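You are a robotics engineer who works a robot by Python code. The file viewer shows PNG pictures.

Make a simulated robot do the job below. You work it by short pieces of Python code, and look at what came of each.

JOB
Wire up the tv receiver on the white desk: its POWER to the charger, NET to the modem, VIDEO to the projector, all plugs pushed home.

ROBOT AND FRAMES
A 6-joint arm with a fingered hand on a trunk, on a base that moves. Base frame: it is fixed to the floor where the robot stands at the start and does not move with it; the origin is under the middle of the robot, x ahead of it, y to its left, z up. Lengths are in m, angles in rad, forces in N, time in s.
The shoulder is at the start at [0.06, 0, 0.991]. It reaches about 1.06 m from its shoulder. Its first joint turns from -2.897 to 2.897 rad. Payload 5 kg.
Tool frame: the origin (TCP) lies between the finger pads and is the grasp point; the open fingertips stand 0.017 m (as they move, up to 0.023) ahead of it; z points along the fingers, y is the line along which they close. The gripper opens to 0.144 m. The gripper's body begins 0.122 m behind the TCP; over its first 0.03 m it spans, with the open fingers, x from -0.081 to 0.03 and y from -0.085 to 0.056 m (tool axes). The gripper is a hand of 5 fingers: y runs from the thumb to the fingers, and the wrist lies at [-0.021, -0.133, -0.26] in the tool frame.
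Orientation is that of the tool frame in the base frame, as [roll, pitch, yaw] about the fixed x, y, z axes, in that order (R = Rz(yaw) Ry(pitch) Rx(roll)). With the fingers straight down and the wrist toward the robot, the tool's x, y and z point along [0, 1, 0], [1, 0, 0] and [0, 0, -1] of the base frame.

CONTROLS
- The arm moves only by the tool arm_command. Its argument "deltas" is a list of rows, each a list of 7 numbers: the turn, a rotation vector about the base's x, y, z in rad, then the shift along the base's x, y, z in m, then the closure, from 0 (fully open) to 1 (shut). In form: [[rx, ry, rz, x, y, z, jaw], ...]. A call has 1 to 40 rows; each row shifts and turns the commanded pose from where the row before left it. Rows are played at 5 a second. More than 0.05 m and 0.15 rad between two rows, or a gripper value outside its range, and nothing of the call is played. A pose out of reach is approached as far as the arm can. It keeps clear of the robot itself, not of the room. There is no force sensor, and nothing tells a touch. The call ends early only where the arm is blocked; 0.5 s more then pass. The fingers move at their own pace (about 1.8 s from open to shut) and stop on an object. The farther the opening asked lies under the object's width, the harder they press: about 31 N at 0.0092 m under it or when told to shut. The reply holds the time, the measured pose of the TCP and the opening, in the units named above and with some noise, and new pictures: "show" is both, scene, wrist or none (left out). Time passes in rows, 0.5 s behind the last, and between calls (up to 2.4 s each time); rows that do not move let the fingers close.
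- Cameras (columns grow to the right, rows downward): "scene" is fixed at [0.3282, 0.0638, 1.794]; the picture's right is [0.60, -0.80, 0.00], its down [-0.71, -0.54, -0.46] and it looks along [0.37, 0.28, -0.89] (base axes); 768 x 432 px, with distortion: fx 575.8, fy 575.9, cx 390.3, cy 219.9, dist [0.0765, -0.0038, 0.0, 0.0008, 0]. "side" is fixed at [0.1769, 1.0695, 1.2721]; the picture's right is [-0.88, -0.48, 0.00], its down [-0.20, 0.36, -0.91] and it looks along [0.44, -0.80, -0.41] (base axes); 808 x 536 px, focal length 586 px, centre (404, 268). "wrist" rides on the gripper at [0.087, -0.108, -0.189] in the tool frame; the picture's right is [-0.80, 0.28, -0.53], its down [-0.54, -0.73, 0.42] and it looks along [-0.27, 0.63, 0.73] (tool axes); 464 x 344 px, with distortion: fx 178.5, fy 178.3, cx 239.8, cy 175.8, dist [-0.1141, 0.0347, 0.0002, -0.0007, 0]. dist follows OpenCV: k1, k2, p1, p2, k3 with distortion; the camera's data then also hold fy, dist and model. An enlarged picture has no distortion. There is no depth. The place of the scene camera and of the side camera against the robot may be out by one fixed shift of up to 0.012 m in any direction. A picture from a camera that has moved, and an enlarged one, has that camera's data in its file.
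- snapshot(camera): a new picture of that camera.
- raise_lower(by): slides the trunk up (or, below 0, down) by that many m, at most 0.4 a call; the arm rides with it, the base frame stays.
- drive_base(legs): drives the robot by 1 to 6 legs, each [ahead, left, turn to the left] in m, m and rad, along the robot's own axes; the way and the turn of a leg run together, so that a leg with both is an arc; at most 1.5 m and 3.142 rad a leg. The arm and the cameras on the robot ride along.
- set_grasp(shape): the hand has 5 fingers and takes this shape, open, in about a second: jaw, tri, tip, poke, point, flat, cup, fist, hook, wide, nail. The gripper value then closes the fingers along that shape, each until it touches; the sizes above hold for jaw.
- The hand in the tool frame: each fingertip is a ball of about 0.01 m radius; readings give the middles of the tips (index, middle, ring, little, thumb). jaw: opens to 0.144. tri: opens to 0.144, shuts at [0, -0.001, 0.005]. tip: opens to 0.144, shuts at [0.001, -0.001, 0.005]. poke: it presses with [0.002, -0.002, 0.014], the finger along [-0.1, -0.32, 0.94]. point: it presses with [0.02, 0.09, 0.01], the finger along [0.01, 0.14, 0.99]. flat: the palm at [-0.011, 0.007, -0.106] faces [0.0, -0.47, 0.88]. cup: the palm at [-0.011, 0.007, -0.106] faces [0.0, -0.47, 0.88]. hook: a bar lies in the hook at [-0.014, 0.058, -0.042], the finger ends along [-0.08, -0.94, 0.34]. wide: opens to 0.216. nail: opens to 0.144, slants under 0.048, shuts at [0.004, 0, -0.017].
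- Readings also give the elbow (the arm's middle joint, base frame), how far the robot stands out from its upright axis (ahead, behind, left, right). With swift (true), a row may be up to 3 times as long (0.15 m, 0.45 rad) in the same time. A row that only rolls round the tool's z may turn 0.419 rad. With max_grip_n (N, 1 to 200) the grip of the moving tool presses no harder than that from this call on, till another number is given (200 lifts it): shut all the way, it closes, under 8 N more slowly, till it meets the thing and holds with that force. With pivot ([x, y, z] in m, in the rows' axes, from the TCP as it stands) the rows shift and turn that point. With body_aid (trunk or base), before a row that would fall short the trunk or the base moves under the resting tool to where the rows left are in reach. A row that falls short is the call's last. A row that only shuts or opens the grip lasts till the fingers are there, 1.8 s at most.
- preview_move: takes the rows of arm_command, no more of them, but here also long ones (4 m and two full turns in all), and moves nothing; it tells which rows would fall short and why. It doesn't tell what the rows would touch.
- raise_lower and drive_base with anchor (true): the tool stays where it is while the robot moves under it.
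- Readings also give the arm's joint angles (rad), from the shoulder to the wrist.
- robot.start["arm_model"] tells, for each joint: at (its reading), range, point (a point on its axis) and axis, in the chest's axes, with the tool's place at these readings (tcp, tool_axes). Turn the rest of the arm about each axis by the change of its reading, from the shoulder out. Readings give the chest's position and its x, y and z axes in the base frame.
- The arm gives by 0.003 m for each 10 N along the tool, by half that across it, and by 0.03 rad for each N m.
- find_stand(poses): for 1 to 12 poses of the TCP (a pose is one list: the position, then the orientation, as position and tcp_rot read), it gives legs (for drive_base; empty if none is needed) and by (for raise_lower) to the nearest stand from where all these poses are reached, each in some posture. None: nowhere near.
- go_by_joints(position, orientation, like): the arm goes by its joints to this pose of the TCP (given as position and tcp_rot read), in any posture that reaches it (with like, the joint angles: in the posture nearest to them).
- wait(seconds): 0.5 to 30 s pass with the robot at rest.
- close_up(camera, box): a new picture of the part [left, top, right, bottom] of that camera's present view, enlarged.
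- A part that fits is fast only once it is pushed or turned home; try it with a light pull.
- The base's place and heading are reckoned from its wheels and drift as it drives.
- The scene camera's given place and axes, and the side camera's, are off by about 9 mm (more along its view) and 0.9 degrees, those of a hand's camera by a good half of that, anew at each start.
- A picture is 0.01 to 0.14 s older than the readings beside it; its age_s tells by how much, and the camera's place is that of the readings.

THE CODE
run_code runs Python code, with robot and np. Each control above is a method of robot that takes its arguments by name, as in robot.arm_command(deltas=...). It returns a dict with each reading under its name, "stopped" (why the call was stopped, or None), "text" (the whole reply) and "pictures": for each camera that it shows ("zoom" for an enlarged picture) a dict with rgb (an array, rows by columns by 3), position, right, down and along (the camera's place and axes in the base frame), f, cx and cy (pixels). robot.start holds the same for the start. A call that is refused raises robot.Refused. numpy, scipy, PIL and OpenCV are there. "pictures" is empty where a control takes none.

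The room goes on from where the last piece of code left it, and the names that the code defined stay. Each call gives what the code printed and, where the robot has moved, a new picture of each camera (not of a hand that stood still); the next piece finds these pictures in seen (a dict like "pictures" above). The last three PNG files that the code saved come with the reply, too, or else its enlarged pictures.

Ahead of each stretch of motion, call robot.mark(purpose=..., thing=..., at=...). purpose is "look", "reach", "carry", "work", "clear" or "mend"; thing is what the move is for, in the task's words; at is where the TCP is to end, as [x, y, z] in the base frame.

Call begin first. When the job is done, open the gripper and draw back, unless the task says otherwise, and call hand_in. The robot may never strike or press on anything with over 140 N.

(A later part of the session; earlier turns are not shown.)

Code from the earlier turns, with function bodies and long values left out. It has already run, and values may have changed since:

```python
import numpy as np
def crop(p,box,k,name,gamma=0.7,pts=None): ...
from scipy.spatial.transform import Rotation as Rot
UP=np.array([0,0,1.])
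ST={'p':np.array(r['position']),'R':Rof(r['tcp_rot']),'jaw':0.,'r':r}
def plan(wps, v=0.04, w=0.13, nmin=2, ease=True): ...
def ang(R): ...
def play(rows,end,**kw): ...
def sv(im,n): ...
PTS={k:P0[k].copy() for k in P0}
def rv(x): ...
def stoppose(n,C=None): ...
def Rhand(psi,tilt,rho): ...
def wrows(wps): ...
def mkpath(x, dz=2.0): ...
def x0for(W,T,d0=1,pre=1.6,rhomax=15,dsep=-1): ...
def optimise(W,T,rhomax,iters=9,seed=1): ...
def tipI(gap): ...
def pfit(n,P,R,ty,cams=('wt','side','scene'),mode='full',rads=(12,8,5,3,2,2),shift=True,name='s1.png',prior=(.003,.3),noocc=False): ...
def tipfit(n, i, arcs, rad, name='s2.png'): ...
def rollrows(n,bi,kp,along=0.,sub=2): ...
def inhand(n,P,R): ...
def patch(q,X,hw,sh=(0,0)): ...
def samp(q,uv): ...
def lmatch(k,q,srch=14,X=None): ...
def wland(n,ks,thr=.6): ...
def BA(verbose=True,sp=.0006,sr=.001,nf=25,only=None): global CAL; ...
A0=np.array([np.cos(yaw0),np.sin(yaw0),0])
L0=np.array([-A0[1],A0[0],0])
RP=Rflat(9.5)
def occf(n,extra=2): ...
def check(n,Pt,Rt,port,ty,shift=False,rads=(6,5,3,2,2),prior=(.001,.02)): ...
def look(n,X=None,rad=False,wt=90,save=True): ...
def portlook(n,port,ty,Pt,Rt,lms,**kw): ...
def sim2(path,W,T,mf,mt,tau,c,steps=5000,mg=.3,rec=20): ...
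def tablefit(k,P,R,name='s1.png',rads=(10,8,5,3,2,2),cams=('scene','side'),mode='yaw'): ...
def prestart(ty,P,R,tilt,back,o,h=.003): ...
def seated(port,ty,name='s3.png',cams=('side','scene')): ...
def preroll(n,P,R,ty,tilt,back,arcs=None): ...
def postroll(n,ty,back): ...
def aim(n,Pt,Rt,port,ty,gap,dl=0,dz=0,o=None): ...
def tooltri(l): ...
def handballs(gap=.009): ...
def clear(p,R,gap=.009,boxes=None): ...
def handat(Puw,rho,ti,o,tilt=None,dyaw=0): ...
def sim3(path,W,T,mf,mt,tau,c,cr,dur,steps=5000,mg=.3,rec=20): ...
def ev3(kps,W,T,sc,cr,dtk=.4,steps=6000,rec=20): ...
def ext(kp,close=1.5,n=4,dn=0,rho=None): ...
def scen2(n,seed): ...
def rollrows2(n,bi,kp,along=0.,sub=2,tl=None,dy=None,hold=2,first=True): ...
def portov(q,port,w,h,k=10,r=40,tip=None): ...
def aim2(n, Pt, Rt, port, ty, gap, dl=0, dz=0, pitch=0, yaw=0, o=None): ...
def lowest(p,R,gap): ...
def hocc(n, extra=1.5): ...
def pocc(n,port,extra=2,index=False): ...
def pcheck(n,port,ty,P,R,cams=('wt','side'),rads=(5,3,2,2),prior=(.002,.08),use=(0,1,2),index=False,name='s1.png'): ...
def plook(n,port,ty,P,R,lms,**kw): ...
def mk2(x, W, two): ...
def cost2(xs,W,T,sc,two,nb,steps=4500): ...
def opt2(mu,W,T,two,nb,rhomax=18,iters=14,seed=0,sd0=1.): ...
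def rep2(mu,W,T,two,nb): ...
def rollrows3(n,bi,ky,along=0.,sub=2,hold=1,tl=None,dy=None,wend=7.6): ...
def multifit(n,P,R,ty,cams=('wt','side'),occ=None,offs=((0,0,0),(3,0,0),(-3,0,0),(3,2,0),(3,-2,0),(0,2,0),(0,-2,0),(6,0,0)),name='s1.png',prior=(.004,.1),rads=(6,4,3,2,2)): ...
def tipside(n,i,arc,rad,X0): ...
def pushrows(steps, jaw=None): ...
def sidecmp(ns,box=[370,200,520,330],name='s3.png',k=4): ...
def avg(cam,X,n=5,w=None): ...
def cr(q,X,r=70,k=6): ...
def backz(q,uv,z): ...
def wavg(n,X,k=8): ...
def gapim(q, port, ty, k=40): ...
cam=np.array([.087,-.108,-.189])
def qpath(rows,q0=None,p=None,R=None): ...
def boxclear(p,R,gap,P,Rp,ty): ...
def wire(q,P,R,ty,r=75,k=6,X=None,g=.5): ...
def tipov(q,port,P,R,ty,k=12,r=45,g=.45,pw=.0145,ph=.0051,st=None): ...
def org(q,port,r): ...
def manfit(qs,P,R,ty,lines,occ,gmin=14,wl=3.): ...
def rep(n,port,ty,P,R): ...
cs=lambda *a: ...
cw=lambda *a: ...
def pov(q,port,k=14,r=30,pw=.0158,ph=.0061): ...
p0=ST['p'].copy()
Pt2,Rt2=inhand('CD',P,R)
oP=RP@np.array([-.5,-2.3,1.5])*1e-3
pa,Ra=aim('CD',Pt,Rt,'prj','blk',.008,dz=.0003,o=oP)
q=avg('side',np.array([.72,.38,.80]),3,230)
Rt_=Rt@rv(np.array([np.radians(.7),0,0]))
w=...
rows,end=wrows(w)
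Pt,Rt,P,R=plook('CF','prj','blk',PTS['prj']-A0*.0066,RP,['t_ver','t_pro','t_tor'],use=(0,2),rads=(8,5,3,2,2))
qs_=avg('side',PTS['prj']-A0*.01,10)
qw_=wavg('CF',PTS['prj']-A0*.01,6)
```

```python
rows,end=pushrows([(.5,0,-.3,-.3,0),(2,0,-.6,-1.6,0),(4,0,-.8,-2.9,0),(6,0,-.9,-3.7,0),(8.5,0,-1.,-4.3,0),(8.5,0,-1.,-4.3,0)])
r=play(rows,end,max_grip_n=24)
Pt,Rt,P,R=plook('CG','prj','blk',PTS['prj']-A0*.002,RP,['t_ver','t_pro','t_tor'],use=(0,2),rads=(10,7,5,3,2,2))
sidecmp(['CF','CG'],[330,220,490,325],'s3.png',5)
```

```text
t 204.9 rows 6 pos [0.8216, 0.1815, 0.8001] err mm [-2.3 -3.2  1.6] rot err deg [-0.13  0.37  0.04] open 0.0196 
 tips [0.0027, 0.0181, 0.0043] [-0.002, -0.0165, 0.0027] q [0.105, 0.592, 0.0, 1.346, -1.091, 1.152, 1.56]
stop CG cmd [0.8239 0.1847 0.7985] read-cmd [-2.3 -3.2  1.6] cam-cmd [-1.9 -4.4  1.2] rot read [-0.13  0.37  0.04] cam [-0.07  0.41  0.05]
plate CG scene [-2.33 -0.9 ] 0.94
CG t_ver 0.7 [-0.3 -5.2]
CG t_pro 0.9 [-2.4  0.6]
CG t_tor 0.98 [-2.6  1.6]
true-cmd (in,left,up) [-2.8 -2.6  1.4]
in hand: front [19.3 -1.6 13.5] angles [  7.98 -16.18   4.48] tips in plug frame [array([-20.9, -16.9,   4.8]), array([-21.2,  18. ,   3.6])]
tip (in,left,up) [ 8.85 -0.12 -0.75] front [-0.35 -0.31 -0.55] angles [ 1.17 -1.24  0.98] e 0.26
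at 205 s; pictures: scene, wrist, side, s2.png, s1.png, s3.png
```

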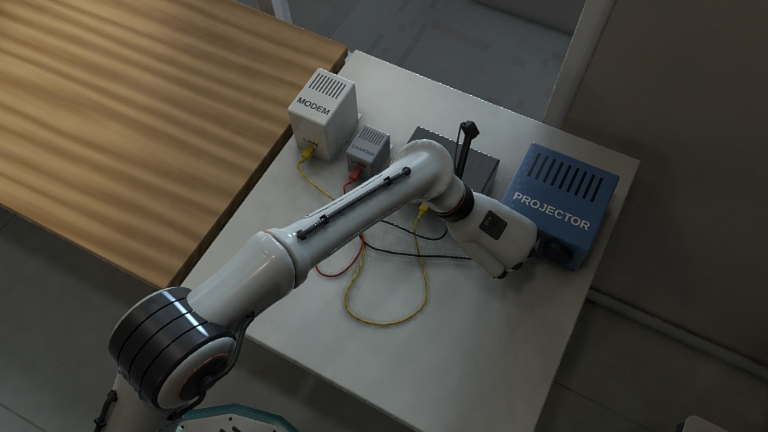

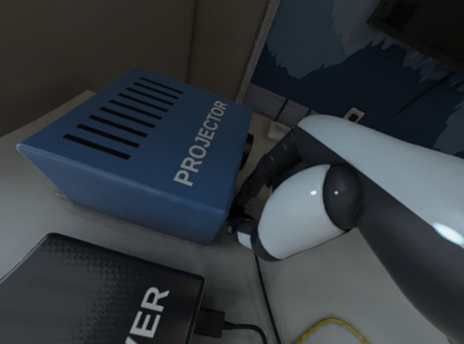

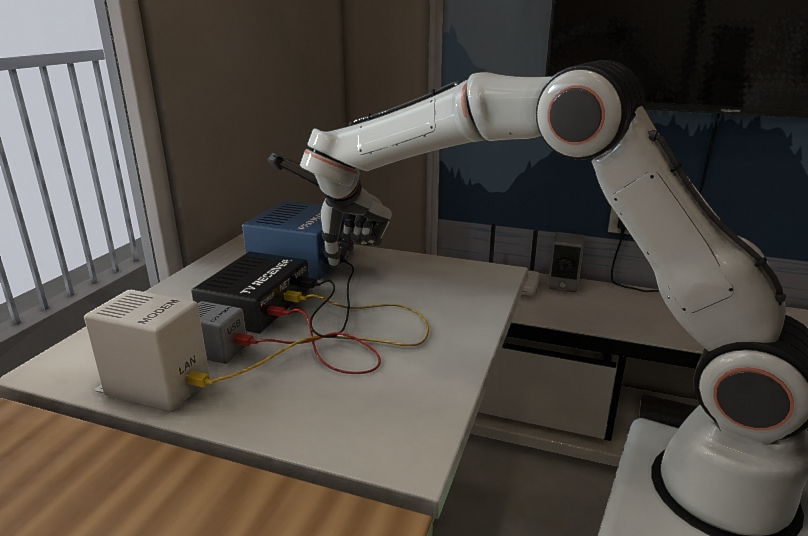

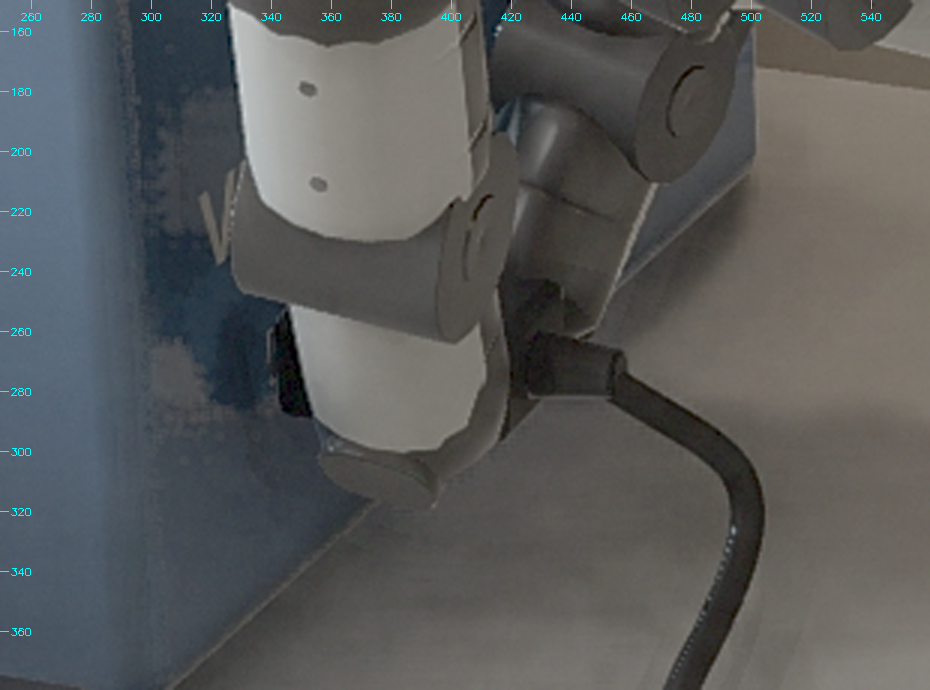

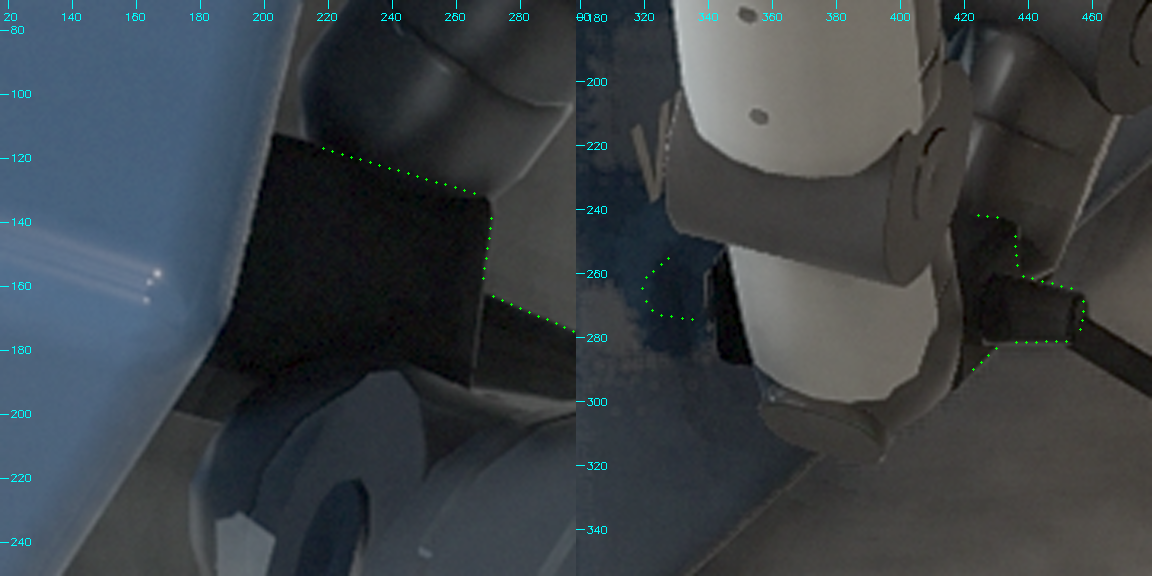

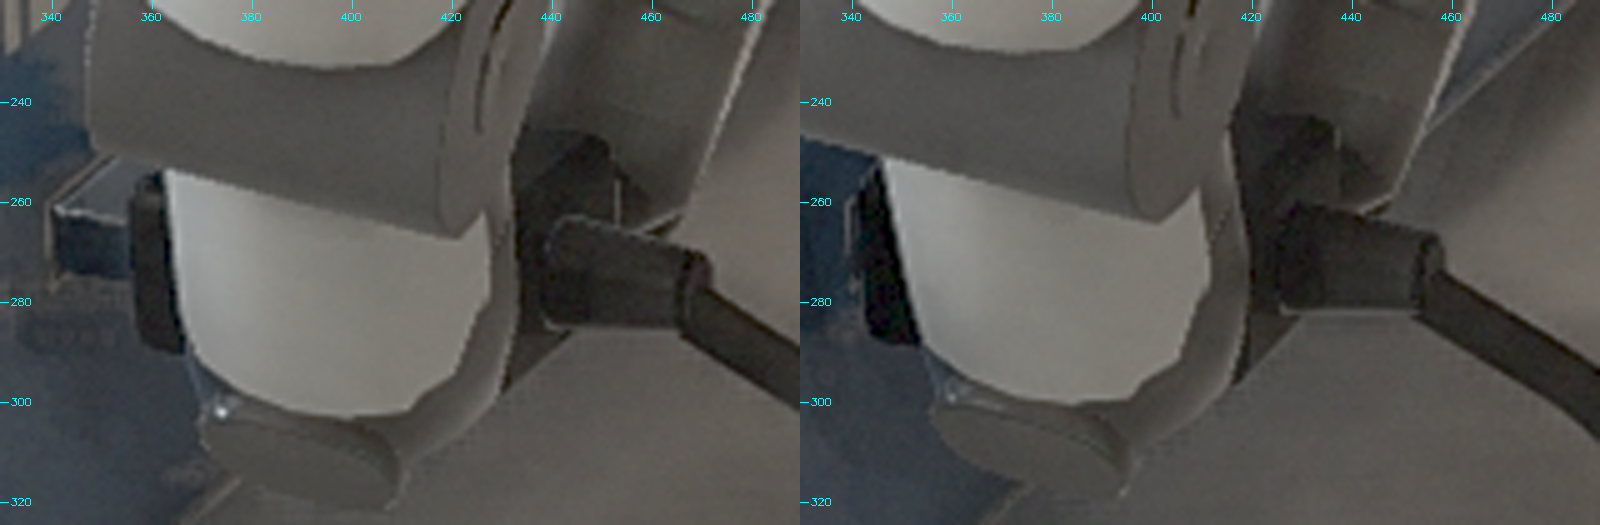

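```python
rows,end=pushrows([(1.5,.3,-.2,-1.5,0),(3.2,.5,-.4,-3.2,0),(5,.6,-.5,-4.8,0),(5,.6,-.5,-4.8,0)])
r=play(rows,end,max_grip_n=30)
Pt,Rt,P,R=plook('CH','prj','blk',PTS['prj'],RP,['t_ver','t_pro','t_tor'],use=(0,2),rads=(8,5,3,2,2))
p,Rh=stoppose('CH');print(clear(p,Rh,.014))
sidecmp(['CG','CH'],[325,220,485,325],'s3.png',5)
```

```text
t 206.2 rows 4 pos [0.8244, 0.1838, 0.799] err mm [-4.3 -2.5  1. ] rot err deg [-0.15  0.38  0.3 ] open 0.0187 
 tips [0.0007, 0.0182, 0.0056] [-0.0042, -0.0161, 0.0026] q [0.087, 0.634, 0.0, 1.279, -1.121, 1.251, 1.585]
stop CH cmd [0.8287 0.1863 0.798 ] read-cmd [-4.3 -2.5  1. ] cam-cmd [-4.2 -3.9  3.1] rot read [-0.15  0.38  0.3 ] cam [-0.12  0.33  0.28]
plate CH scene [-0.54 -0.94] 0.94
CH t_ver 0.68 [3.9 0.1]
CH t_pro 0.9 [ 2.6 -0.1]
CH t_tor 0.98 [ 1.3 -0.2]
true-cmd (in,left,up) [-4.1 -2.1  2.2]
in hand: front [16.3 -2.5 12.3] angles [ 11.53 -15.25   7.02] tips in plug frame [array([-20.6, -16.8,   3.5]), array([-19.4,  17.9,   2.6])]
tip (in,left,up) [9.61 0.73 0.03] front [0.41 0.72 0.11] angles [ 0.07 -0.49  2.58] e 0.25
[(np.float64(1.7), 'thumb', 'prj'), (np.float64(2.0), 'thumbIP', 'prj'), (np.float64(6.8), 'thumb2', 'prj')]
at 206 s; pictures: scene, wrist, side, s2.png, s1.png, s3.png
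```

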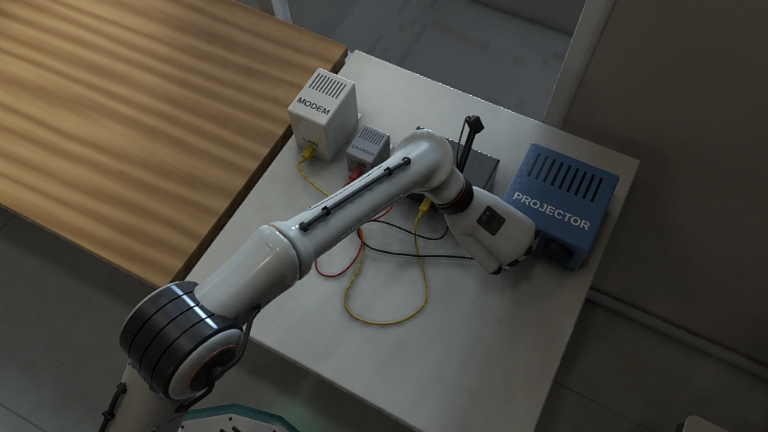

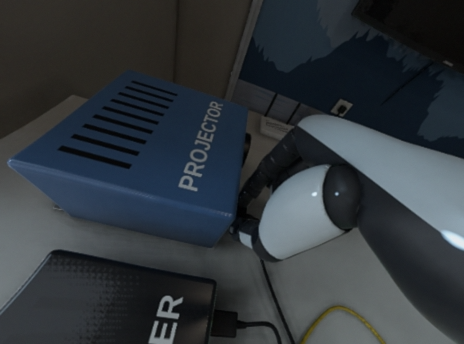

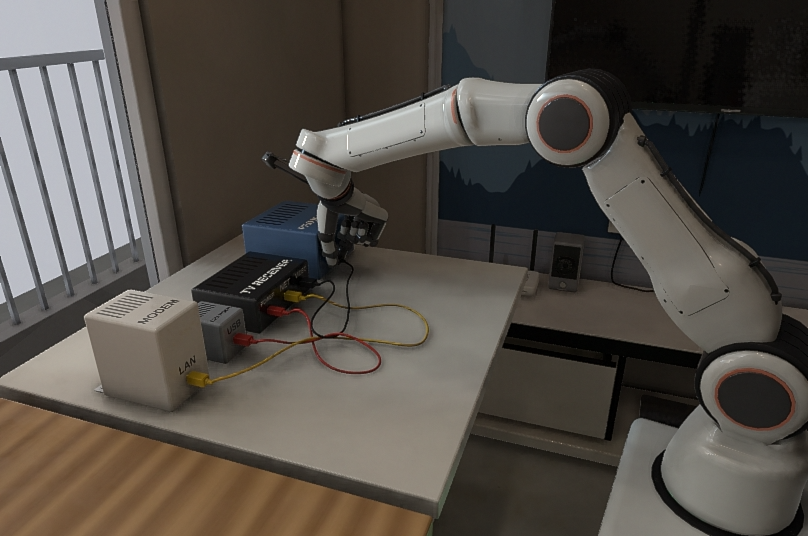

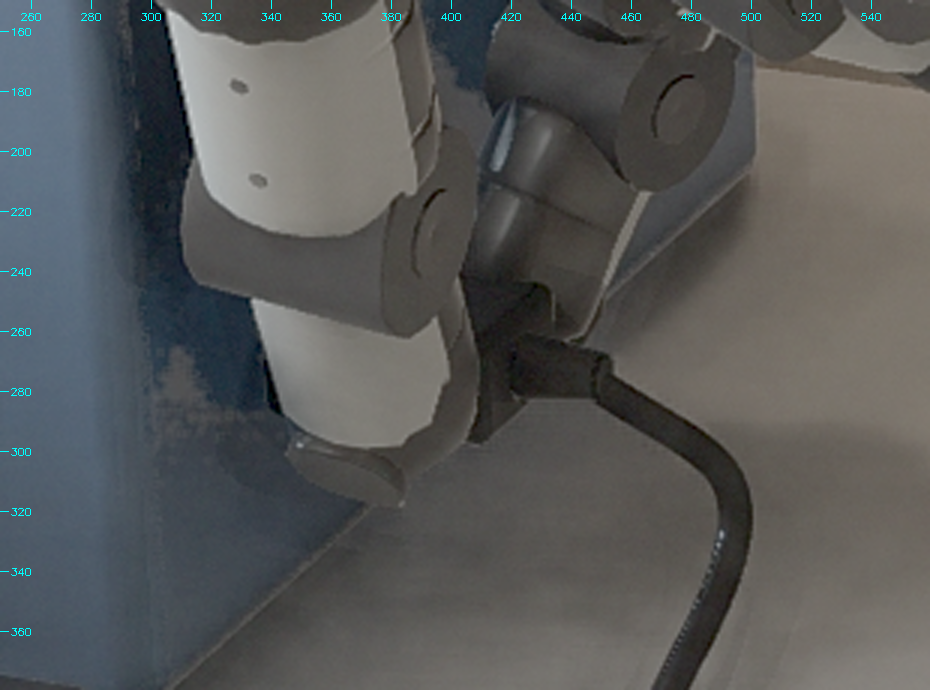

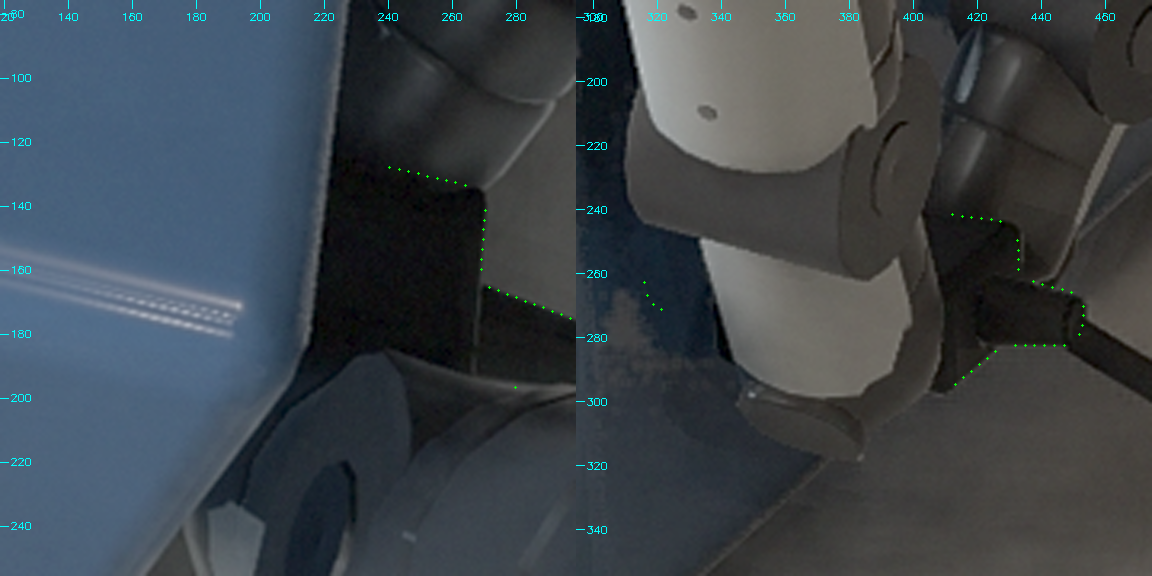

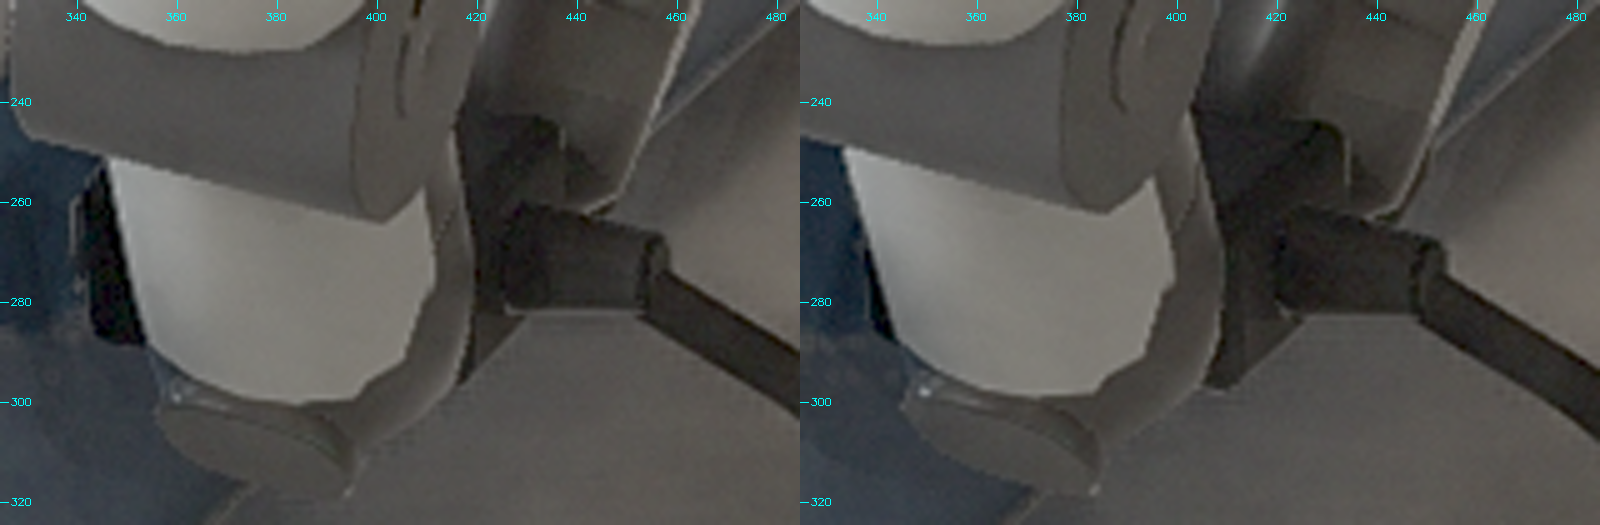

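```python
rows,end=pushrows([(-3,0,0,2.8,0),(-6,0,.1,5.7,0),(-8.6,0,.2,8.2,0),(-8.6,0,.2,8.2,0)])
r=play(rows,end)
Pt,Rt,P,R=plook('CI','prj','blk',P,R,['t_ver','t_pro','t_tor'],use=(0,2),rads=(6,4,3,2,2))
sidecmp(['CH','CI'],[325,220,485,325],'s3.png',5)
```

```text
t 207.2 rows 4 pos [0.8205, 0.1817, 0.8] err mm [ 0.3 -2.9  1.8] rot err deg [-0.06  0.09 -0.25] open 0.0183 
 tips [0.0052, 0.0178, 0.0051] [-0.0009, -0.0162, 0.0025] q [0.113, 0.565, 0.0, 1.389, -1.075, 1.082, 1.552]
stop CI cmd [0.8202 0.1846 0.7982] read-cmd [ 0.3 -2.9  1.8] cam-cmd [ 1.8 -3.5  1.1] rot read [-0.06  0.09 -0.25] cam [-0.23  0.16 -0.17]
plate CI scene [-3.68  3.06] 0.93
CI t_ver 0.7 [-4.9 -5.1]
CI t_pro 0.91 [-7.2  0.4]
CI t_tor 0.98 [-6.1  0.9]
true-cmd (in,left,up) [ 0.3 -2.5  1.3]
in hand: front [20.4 -0.1 13. ] angles [  5.83 -15.39   4.5 ] tips in plug frame [array([-18.4, -16. ,   4.4]), array([-21.6,  18.5,   3.4])]
tip (in,left,up) [9.21 0.31 0.02] front [ 0.02 -0.06  0.02] angles [ 2.31 -0.03  1.36] e 0.23
at 207 s; pictures: scene, wrist, side, s2.png, s1.png, s3.png
```

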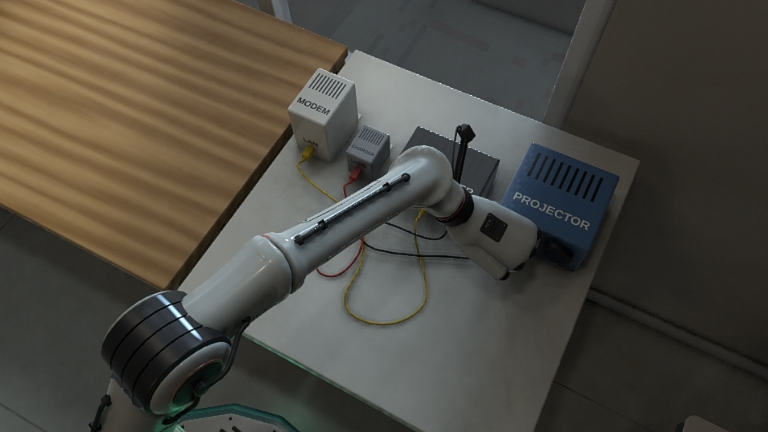

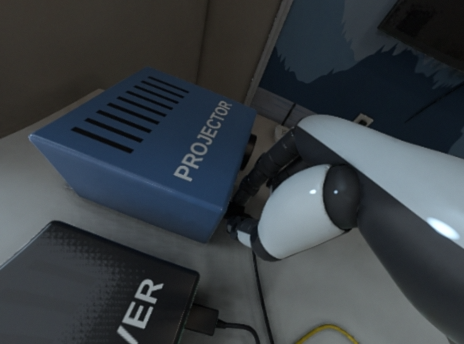

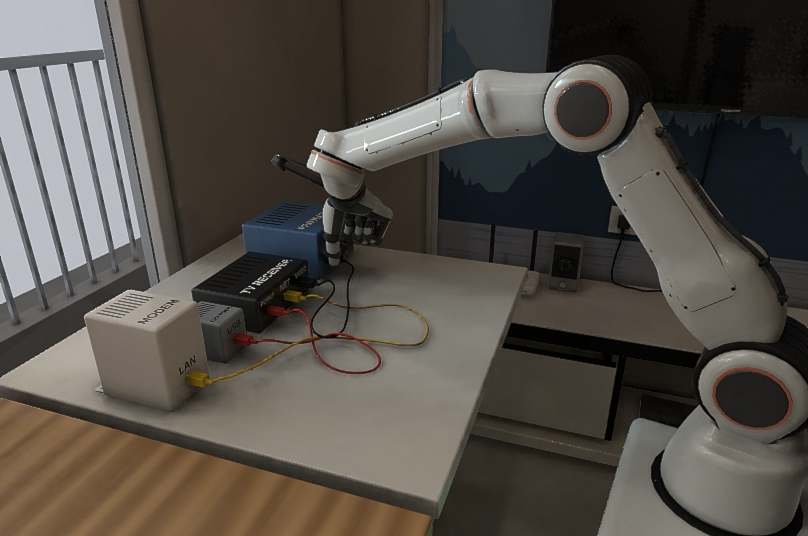

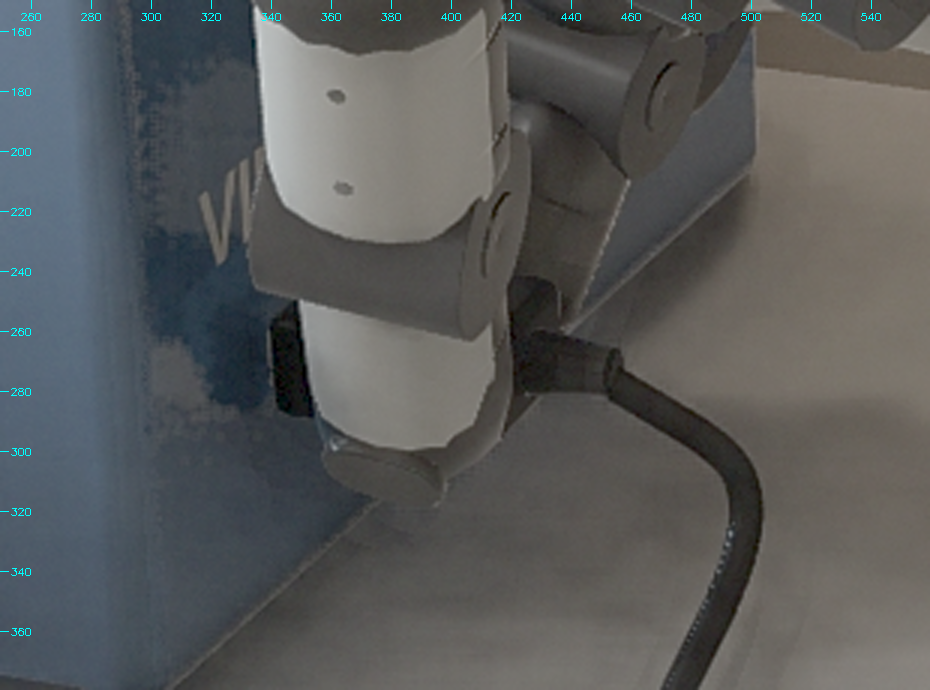

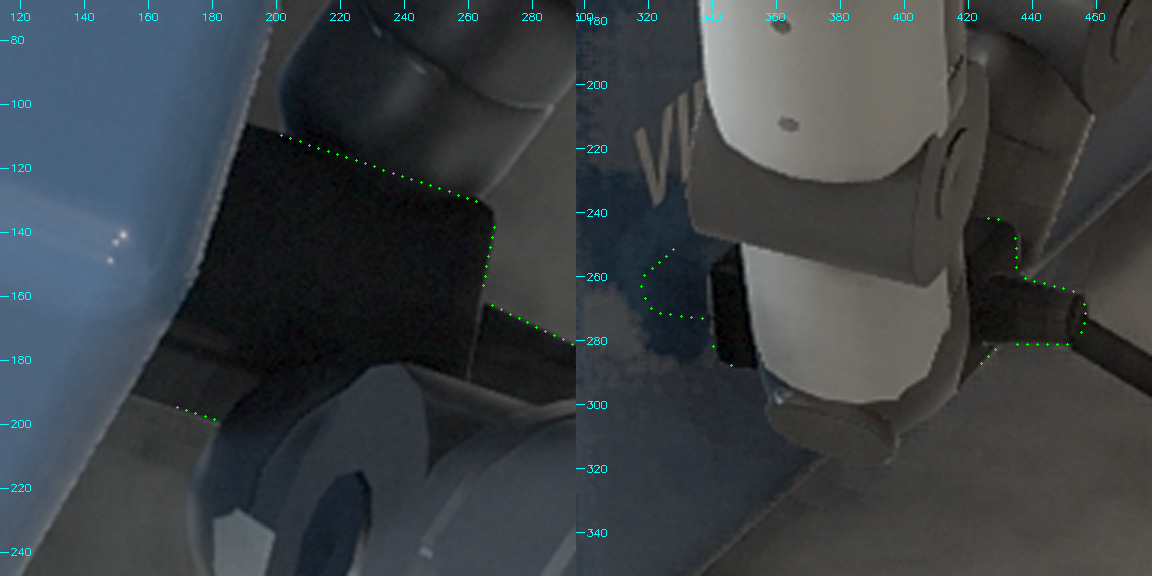

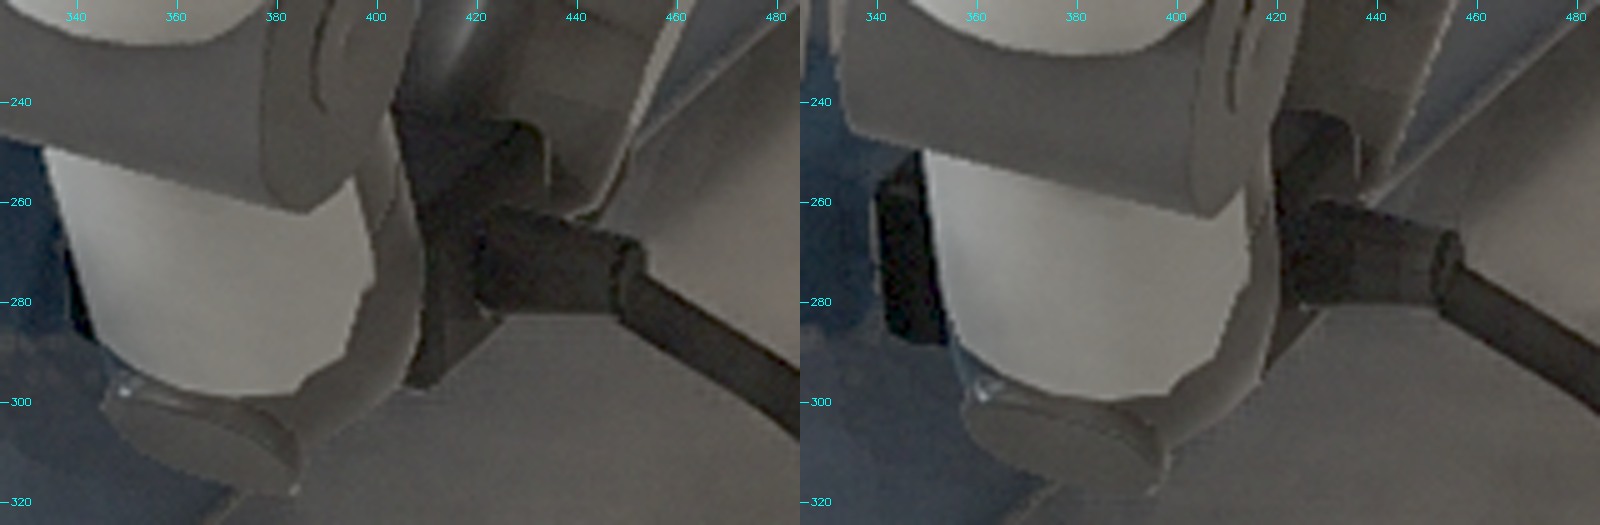

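```python
rows,end=pushrows([(3.2,.1,-.1,-3.3,0),(6.6,.2,-.2,-6.5,0),(10,.2,-.3,-9.2,.3),(10,.2,-.3,-9.2,.3)])
r=play(rows,end)
Pt,Rt,P,R=plook('CJ','prj','blk',P,RP,['t_ver','t_pro','t_tor'],use=(0,2),rads=(6,4,3,2,2))
sidecmp(['CH','CJ'],[325,220,485,325],'s3.png',5)
```

```text
t 208.4 rows 4 pos [0.8253, 0.1836, 0.8001] err mm [-4.7 -3.2  2.2] rot err deg [-0.16  0.23 -0.31] open 0.0181 
 tips [0.0066, 0.0173, 0.0061] [-0.0051, -0.0135, 0.0015] q [0.084, 0.642, 0.0, 1.269, -1.131, 1.274, 1.607]
stop CJ cmd [0.83   0.1868 0.7979] read-cmd [-4.7 -3.2  2.2] cam-cmd [-6.3 -4.8  2.6] rot read [-0.16  0.23 -0.31] cam [-0.13  0.29 -0.51]
plate CJ scene [-0.16 -3.65] 0.94
CJ t_ver 0.66 [ 8.2 -6.1]
CJ t_pro 0.89 [ 7.2 -1.3]
CJ t_tor 0.98 [5.3 0.2]
true-cmd (in,left,up) [-5.7 -2.1  1.9]
in hand: front [16.5 -1.8 11.8] angles [ 15.81 -14.15   5.92] tips in plug frame [array([-15.7, -15.4,   3.6]), array([-19.6,  17.7,   3.9])]
tip (in,left,up) [9.22 0.09 0.48] front [ 0.03 -0.33  0.39] angles [2.6  0.55 0.27] e 0.23
at 208 s; pictures: scene, wrist, side, s2.png, s1.png, s3.png
```

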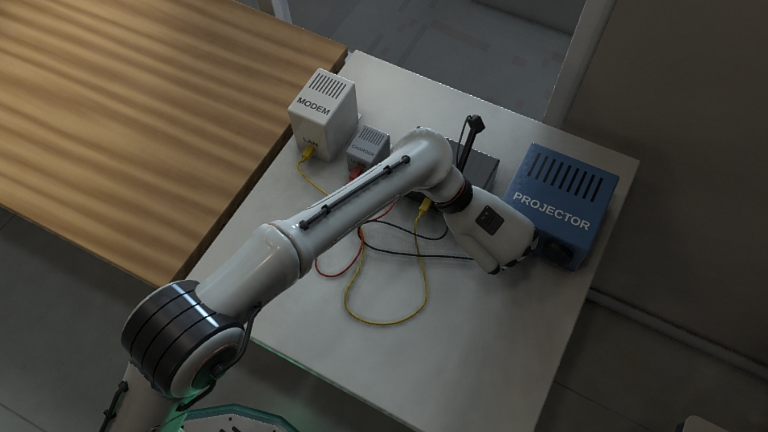

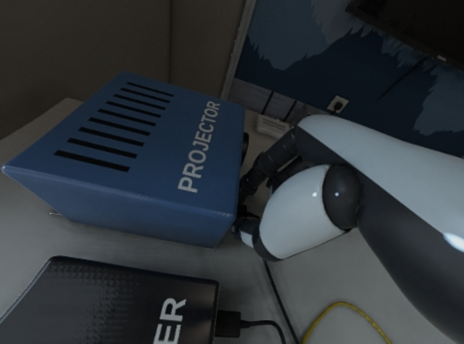

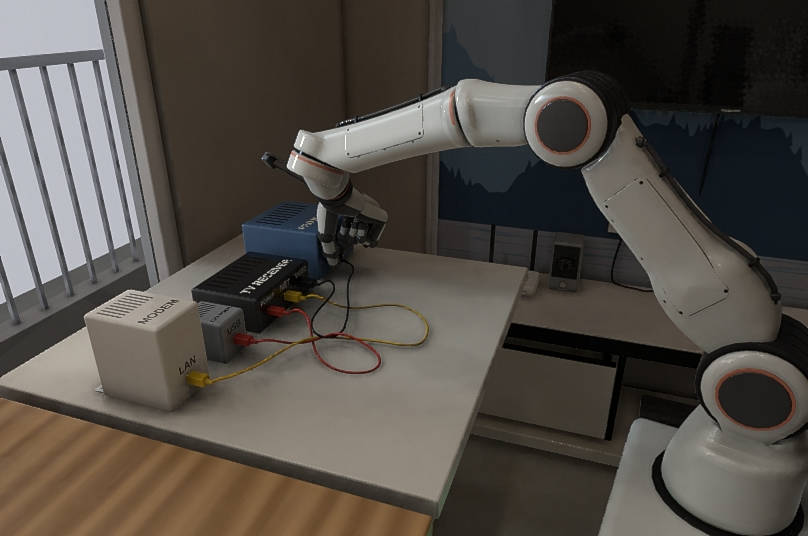

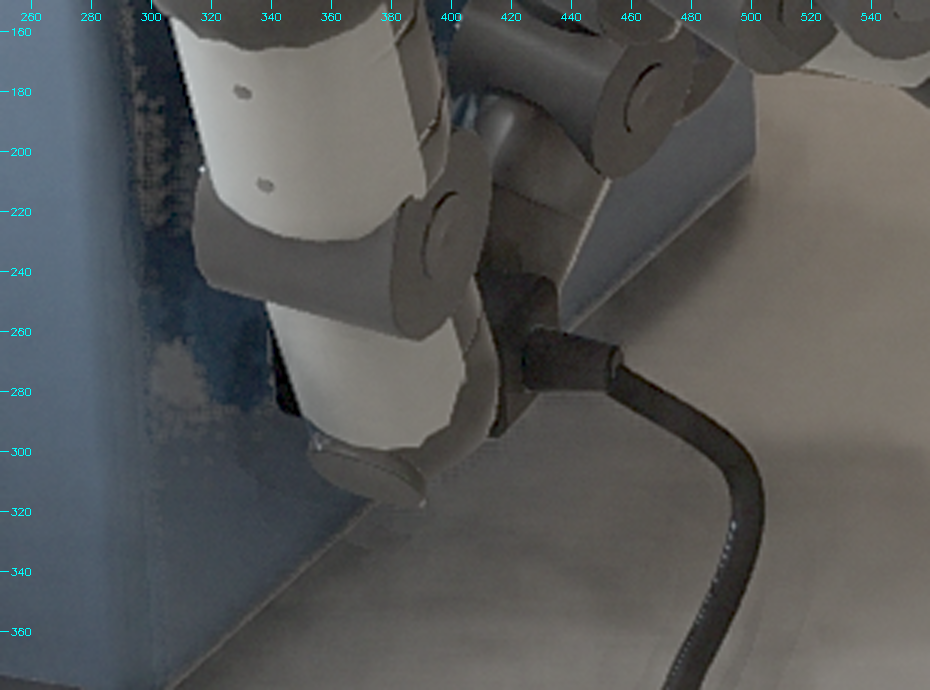

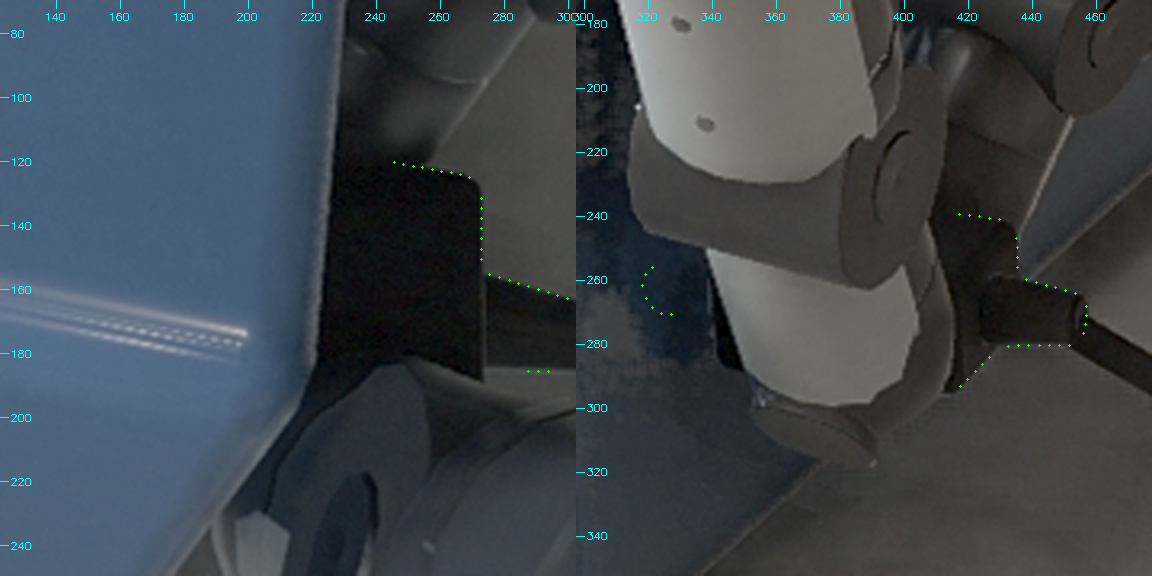

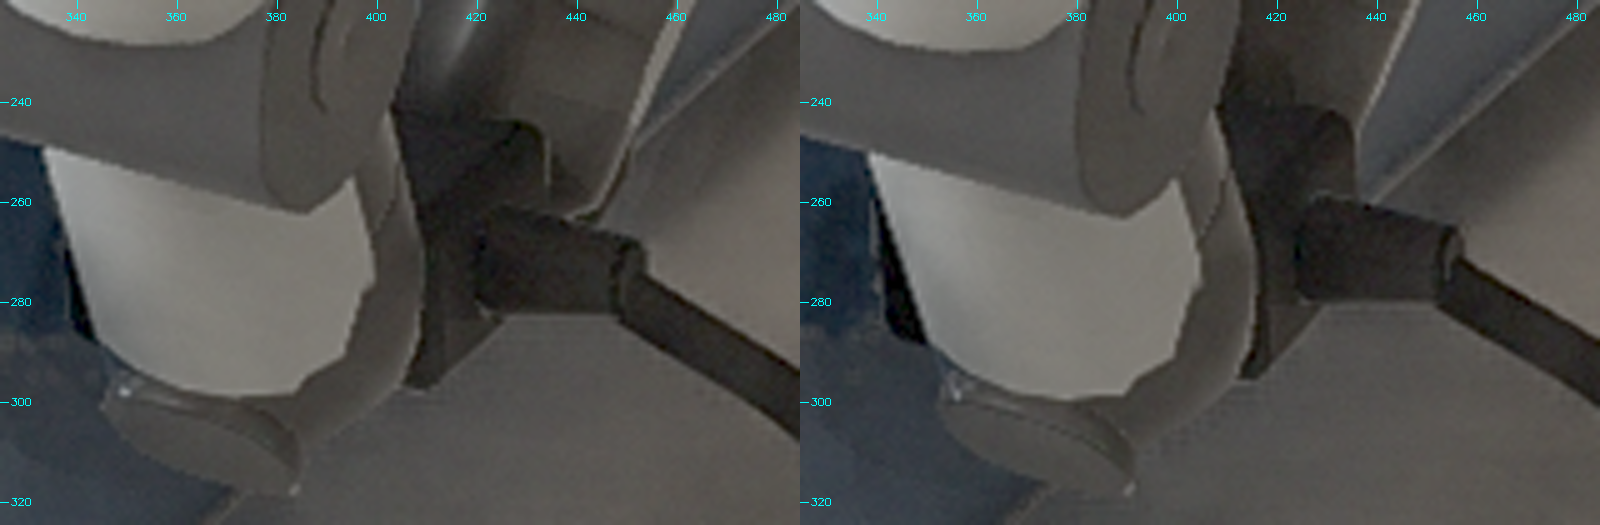

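```python
rows,end=pushrows([(-.3,1.,0,0,0),(-.6,2.,0,0,0),(-.6,2.,0,0,0)])
r=play(rows,end)
Pt,Rt,P,R=plook('CK','prj','blk',P,RP,['t_ver','t_pro','t_tor'],use=(0,2),rads=(6,4,3,2,2))
sidecmp(['CH','CK'],[325,220,485,325],'s3.png',5)
```

```text
t 209.3 rows 3 pos [0.8258, 0.1854, 0.8004] err mm [-3.3 -3.3  2.5] rot err deg [-0.27  0.23 -0.17] open 0.0175 
 tips [0.0039, 0.0196, 0.0057] [-0.0051, -0.0135, 0.0015] q [0.082, 0.641, 0.0, 1.272, -1.133, 1.271, 1.609]
stop CK cmd [0.8291 0.1887 0.7979] read-cmd [-3.3 -3.3  2.5] cam-cmd [-3.1 -6.3  2.8] rot read [-0.27  0.23 -0.17] cam [-0.31  0.15 -0.29]
plate CK scene [-3.19 -2.64] 0.94
CK t_ver 0.67 [  3.3 -13.1]
CK t_pro 0.89 [ 2.4 -5.3]
CK t_tor 0.98 [ 1.8 -2.6]
true-cmd (in,left,up) [-3.8 -3.3  2.2]
in hand: front [15.7 -0.7 12.1] angles [ 12.38 -14.93   4.79] tips in plug frame [array([-17. , -17. ,   3.6]), array([-19.7,  17.4,   4.3])]
tip (in,left,up) [ 9.65 -0.52  0.26] front [ 0.45 -0.43  0.23] angles [-0.58  0.15 -0.16] e 0.2
at 209 s; pictures: scene, wrist, side, s2.png, s1.png, s3.png
```

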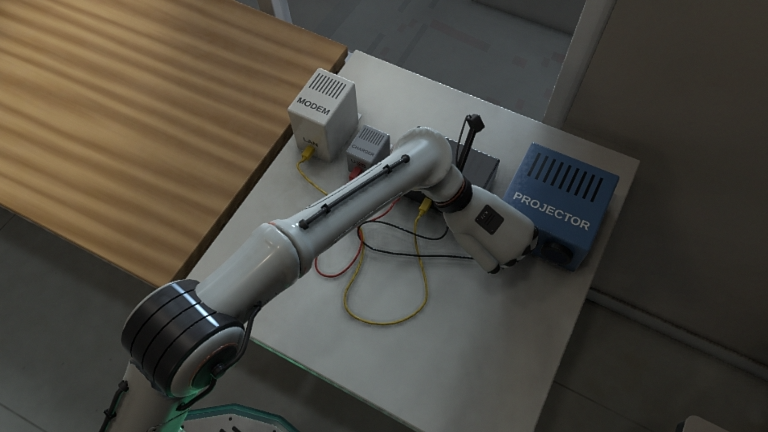

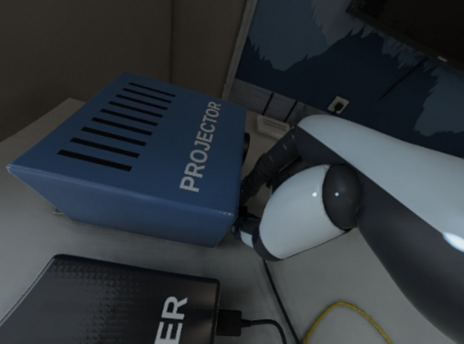

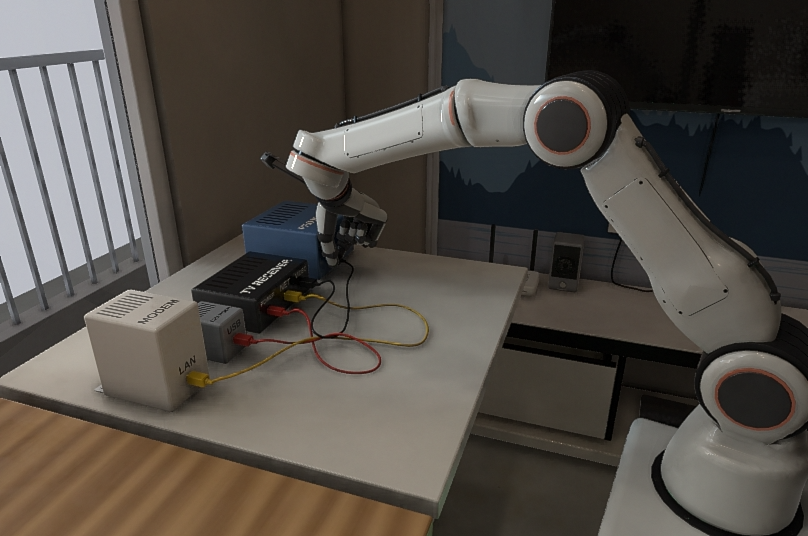

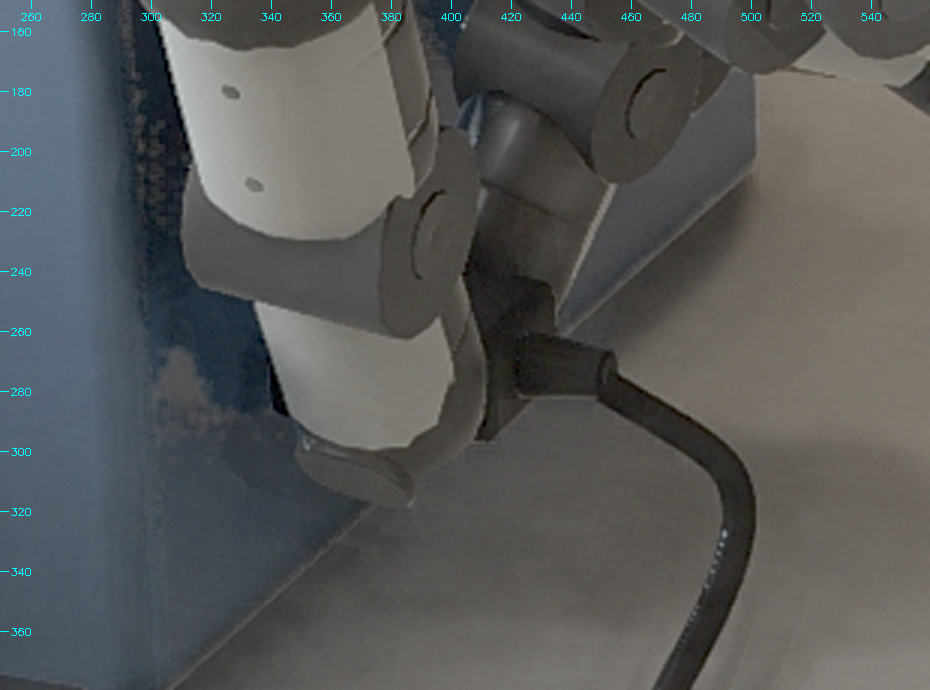

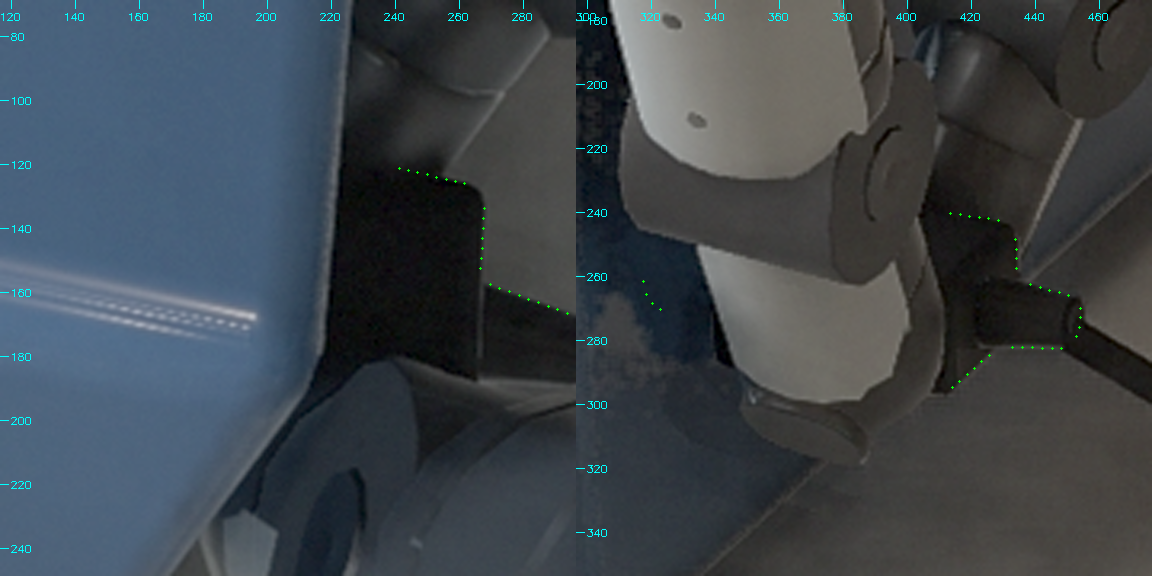

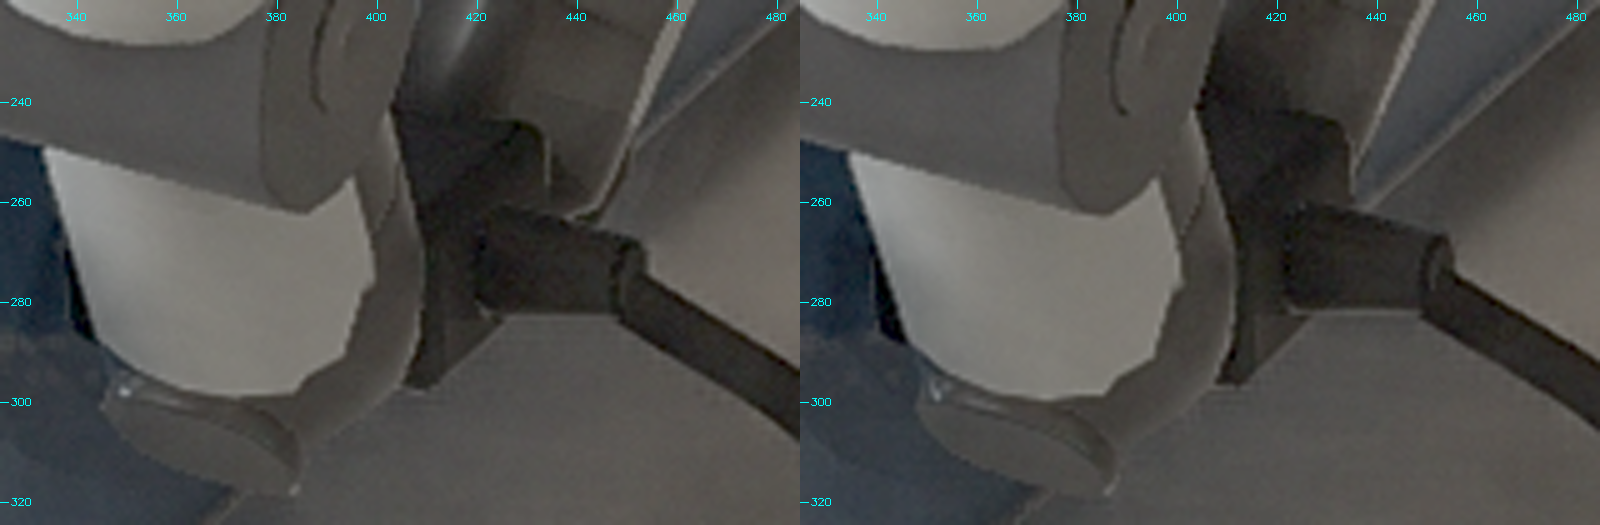

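```python
ST0=dict(ST)
r1,e1=pushrows([(-2.6,-.2,0,2.3,0),(-5.2,-.4,0,4.6,0)]);ST.update(p=e1[0],R=e1[1]);print(clear(e1[0]+oP,e1[1],.028))
r2,e2=pushrows([(0,0,0,0,0)],jaw=.80);ST.update(p=e2[0],R=e2[1],jaw=.80)
r3,e3=pushrows([(0,0,0,0,0)])
Rv=RP@Rhand(-2,15,2);pv=ST['p']+UP*.04;pv-=A0*((pv+oP+Rv@cam-PTS['prj'])@A0+.004)
r4,e4=plan([(ST['p']+UP*.02-A0*.008,None,None),(pv,Rv,None)],v=.025);qpath(r4);ST.update(ST0)
robot.mark(purpose='clear',thing='black video plug in the projector',at=pv.tolist())
r=play(np.vstack([r1,r2,r3,r4]),e4)
D=look('CL',X=PTS['prj']-A0*.02,save=False)
WG5={}
for k in ('prj','vid'):
    q=wavg('CL',PTS[k]);WG5[k]=q;print(k,(RP.T@(q['position']-PTS[k])*1e3).round(1))
sv(np.hstack([gapim(WG5[k],k,'blk') for k in WG5]),'s1.png')
sv(np.hstack([cr(WG5[k],PTS[k],50,8,) for k in WG5]),'s2.png')
sidecmp(['CK','CL'],[325,220,485,325],'s3.png',5)
```

```text
[(np.float64(2.6), 'thumb', 'prj'), (np.float64(4.9), 'thumbIP', 'prj'), (np.float64(9.0), 'index', 'prj')]
[0.823 0.187 0.802] [ 0.09  0.59  1.35 -1.1   1.17  1.59] dq 0.10 e 0.0000 (np.float64(4.1), 'thumb', 'prj')
[0.819 0.186 0.812] [ 0.09  0.57  1.35 -1.1   1.18  1.57] dq 0.02 e 0.0000 (np.float64(8.0), 'thumb', 'prj')
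[0.811 0.185 0.827] [ 0.1   0.52  1.39 -1.08  1.16  1.53] dq 0.05 e 0.0000 (np.float64(17.4), 'thumb', 'prj')
[0.804 0.184 0.835] [ 0.11  0.49  1.42 -1.07  1.13  1.49] dq 0.04 e 0.0000 (np.float64(25.1), 'thumb', 'prj')
[0.801 0.183 0.838] [ 0.11  0.47  1.43 -1.06  1.11  1.47] dq 0.01 e 0.0000 (np.float64(28.3), 'thumb', 'prj')
t 212.4 rows 9 pos [0.8003, 0.182, 0.8388] err mm [-0.5 -1.3  0.9] rot err deg [0.02 0.04 0.11] open 0.0276 
 tips [0.0002, 0.025, 0.0059] [-0.0002, -0.027, 0.0034] q [0.12, 0.471, 0.0, 1.433, -1.056, 1.11, 1.466]
stop CL cmd [0.8008 0.1833 0.8379] read-cmd [-0.5 -1.3  0.9] cam-cmd [ 0.1 -1.9  2.2] rot read [0.02 0.04 0.11] cam [0.05 0.05 0.14]
prj [ -5.1 111.4 235.5]
vid [ -5.2  -0.8 235.6]
at 212 s; pictures: scene, wrist, side, s1.png, s2.png, s3.png
```

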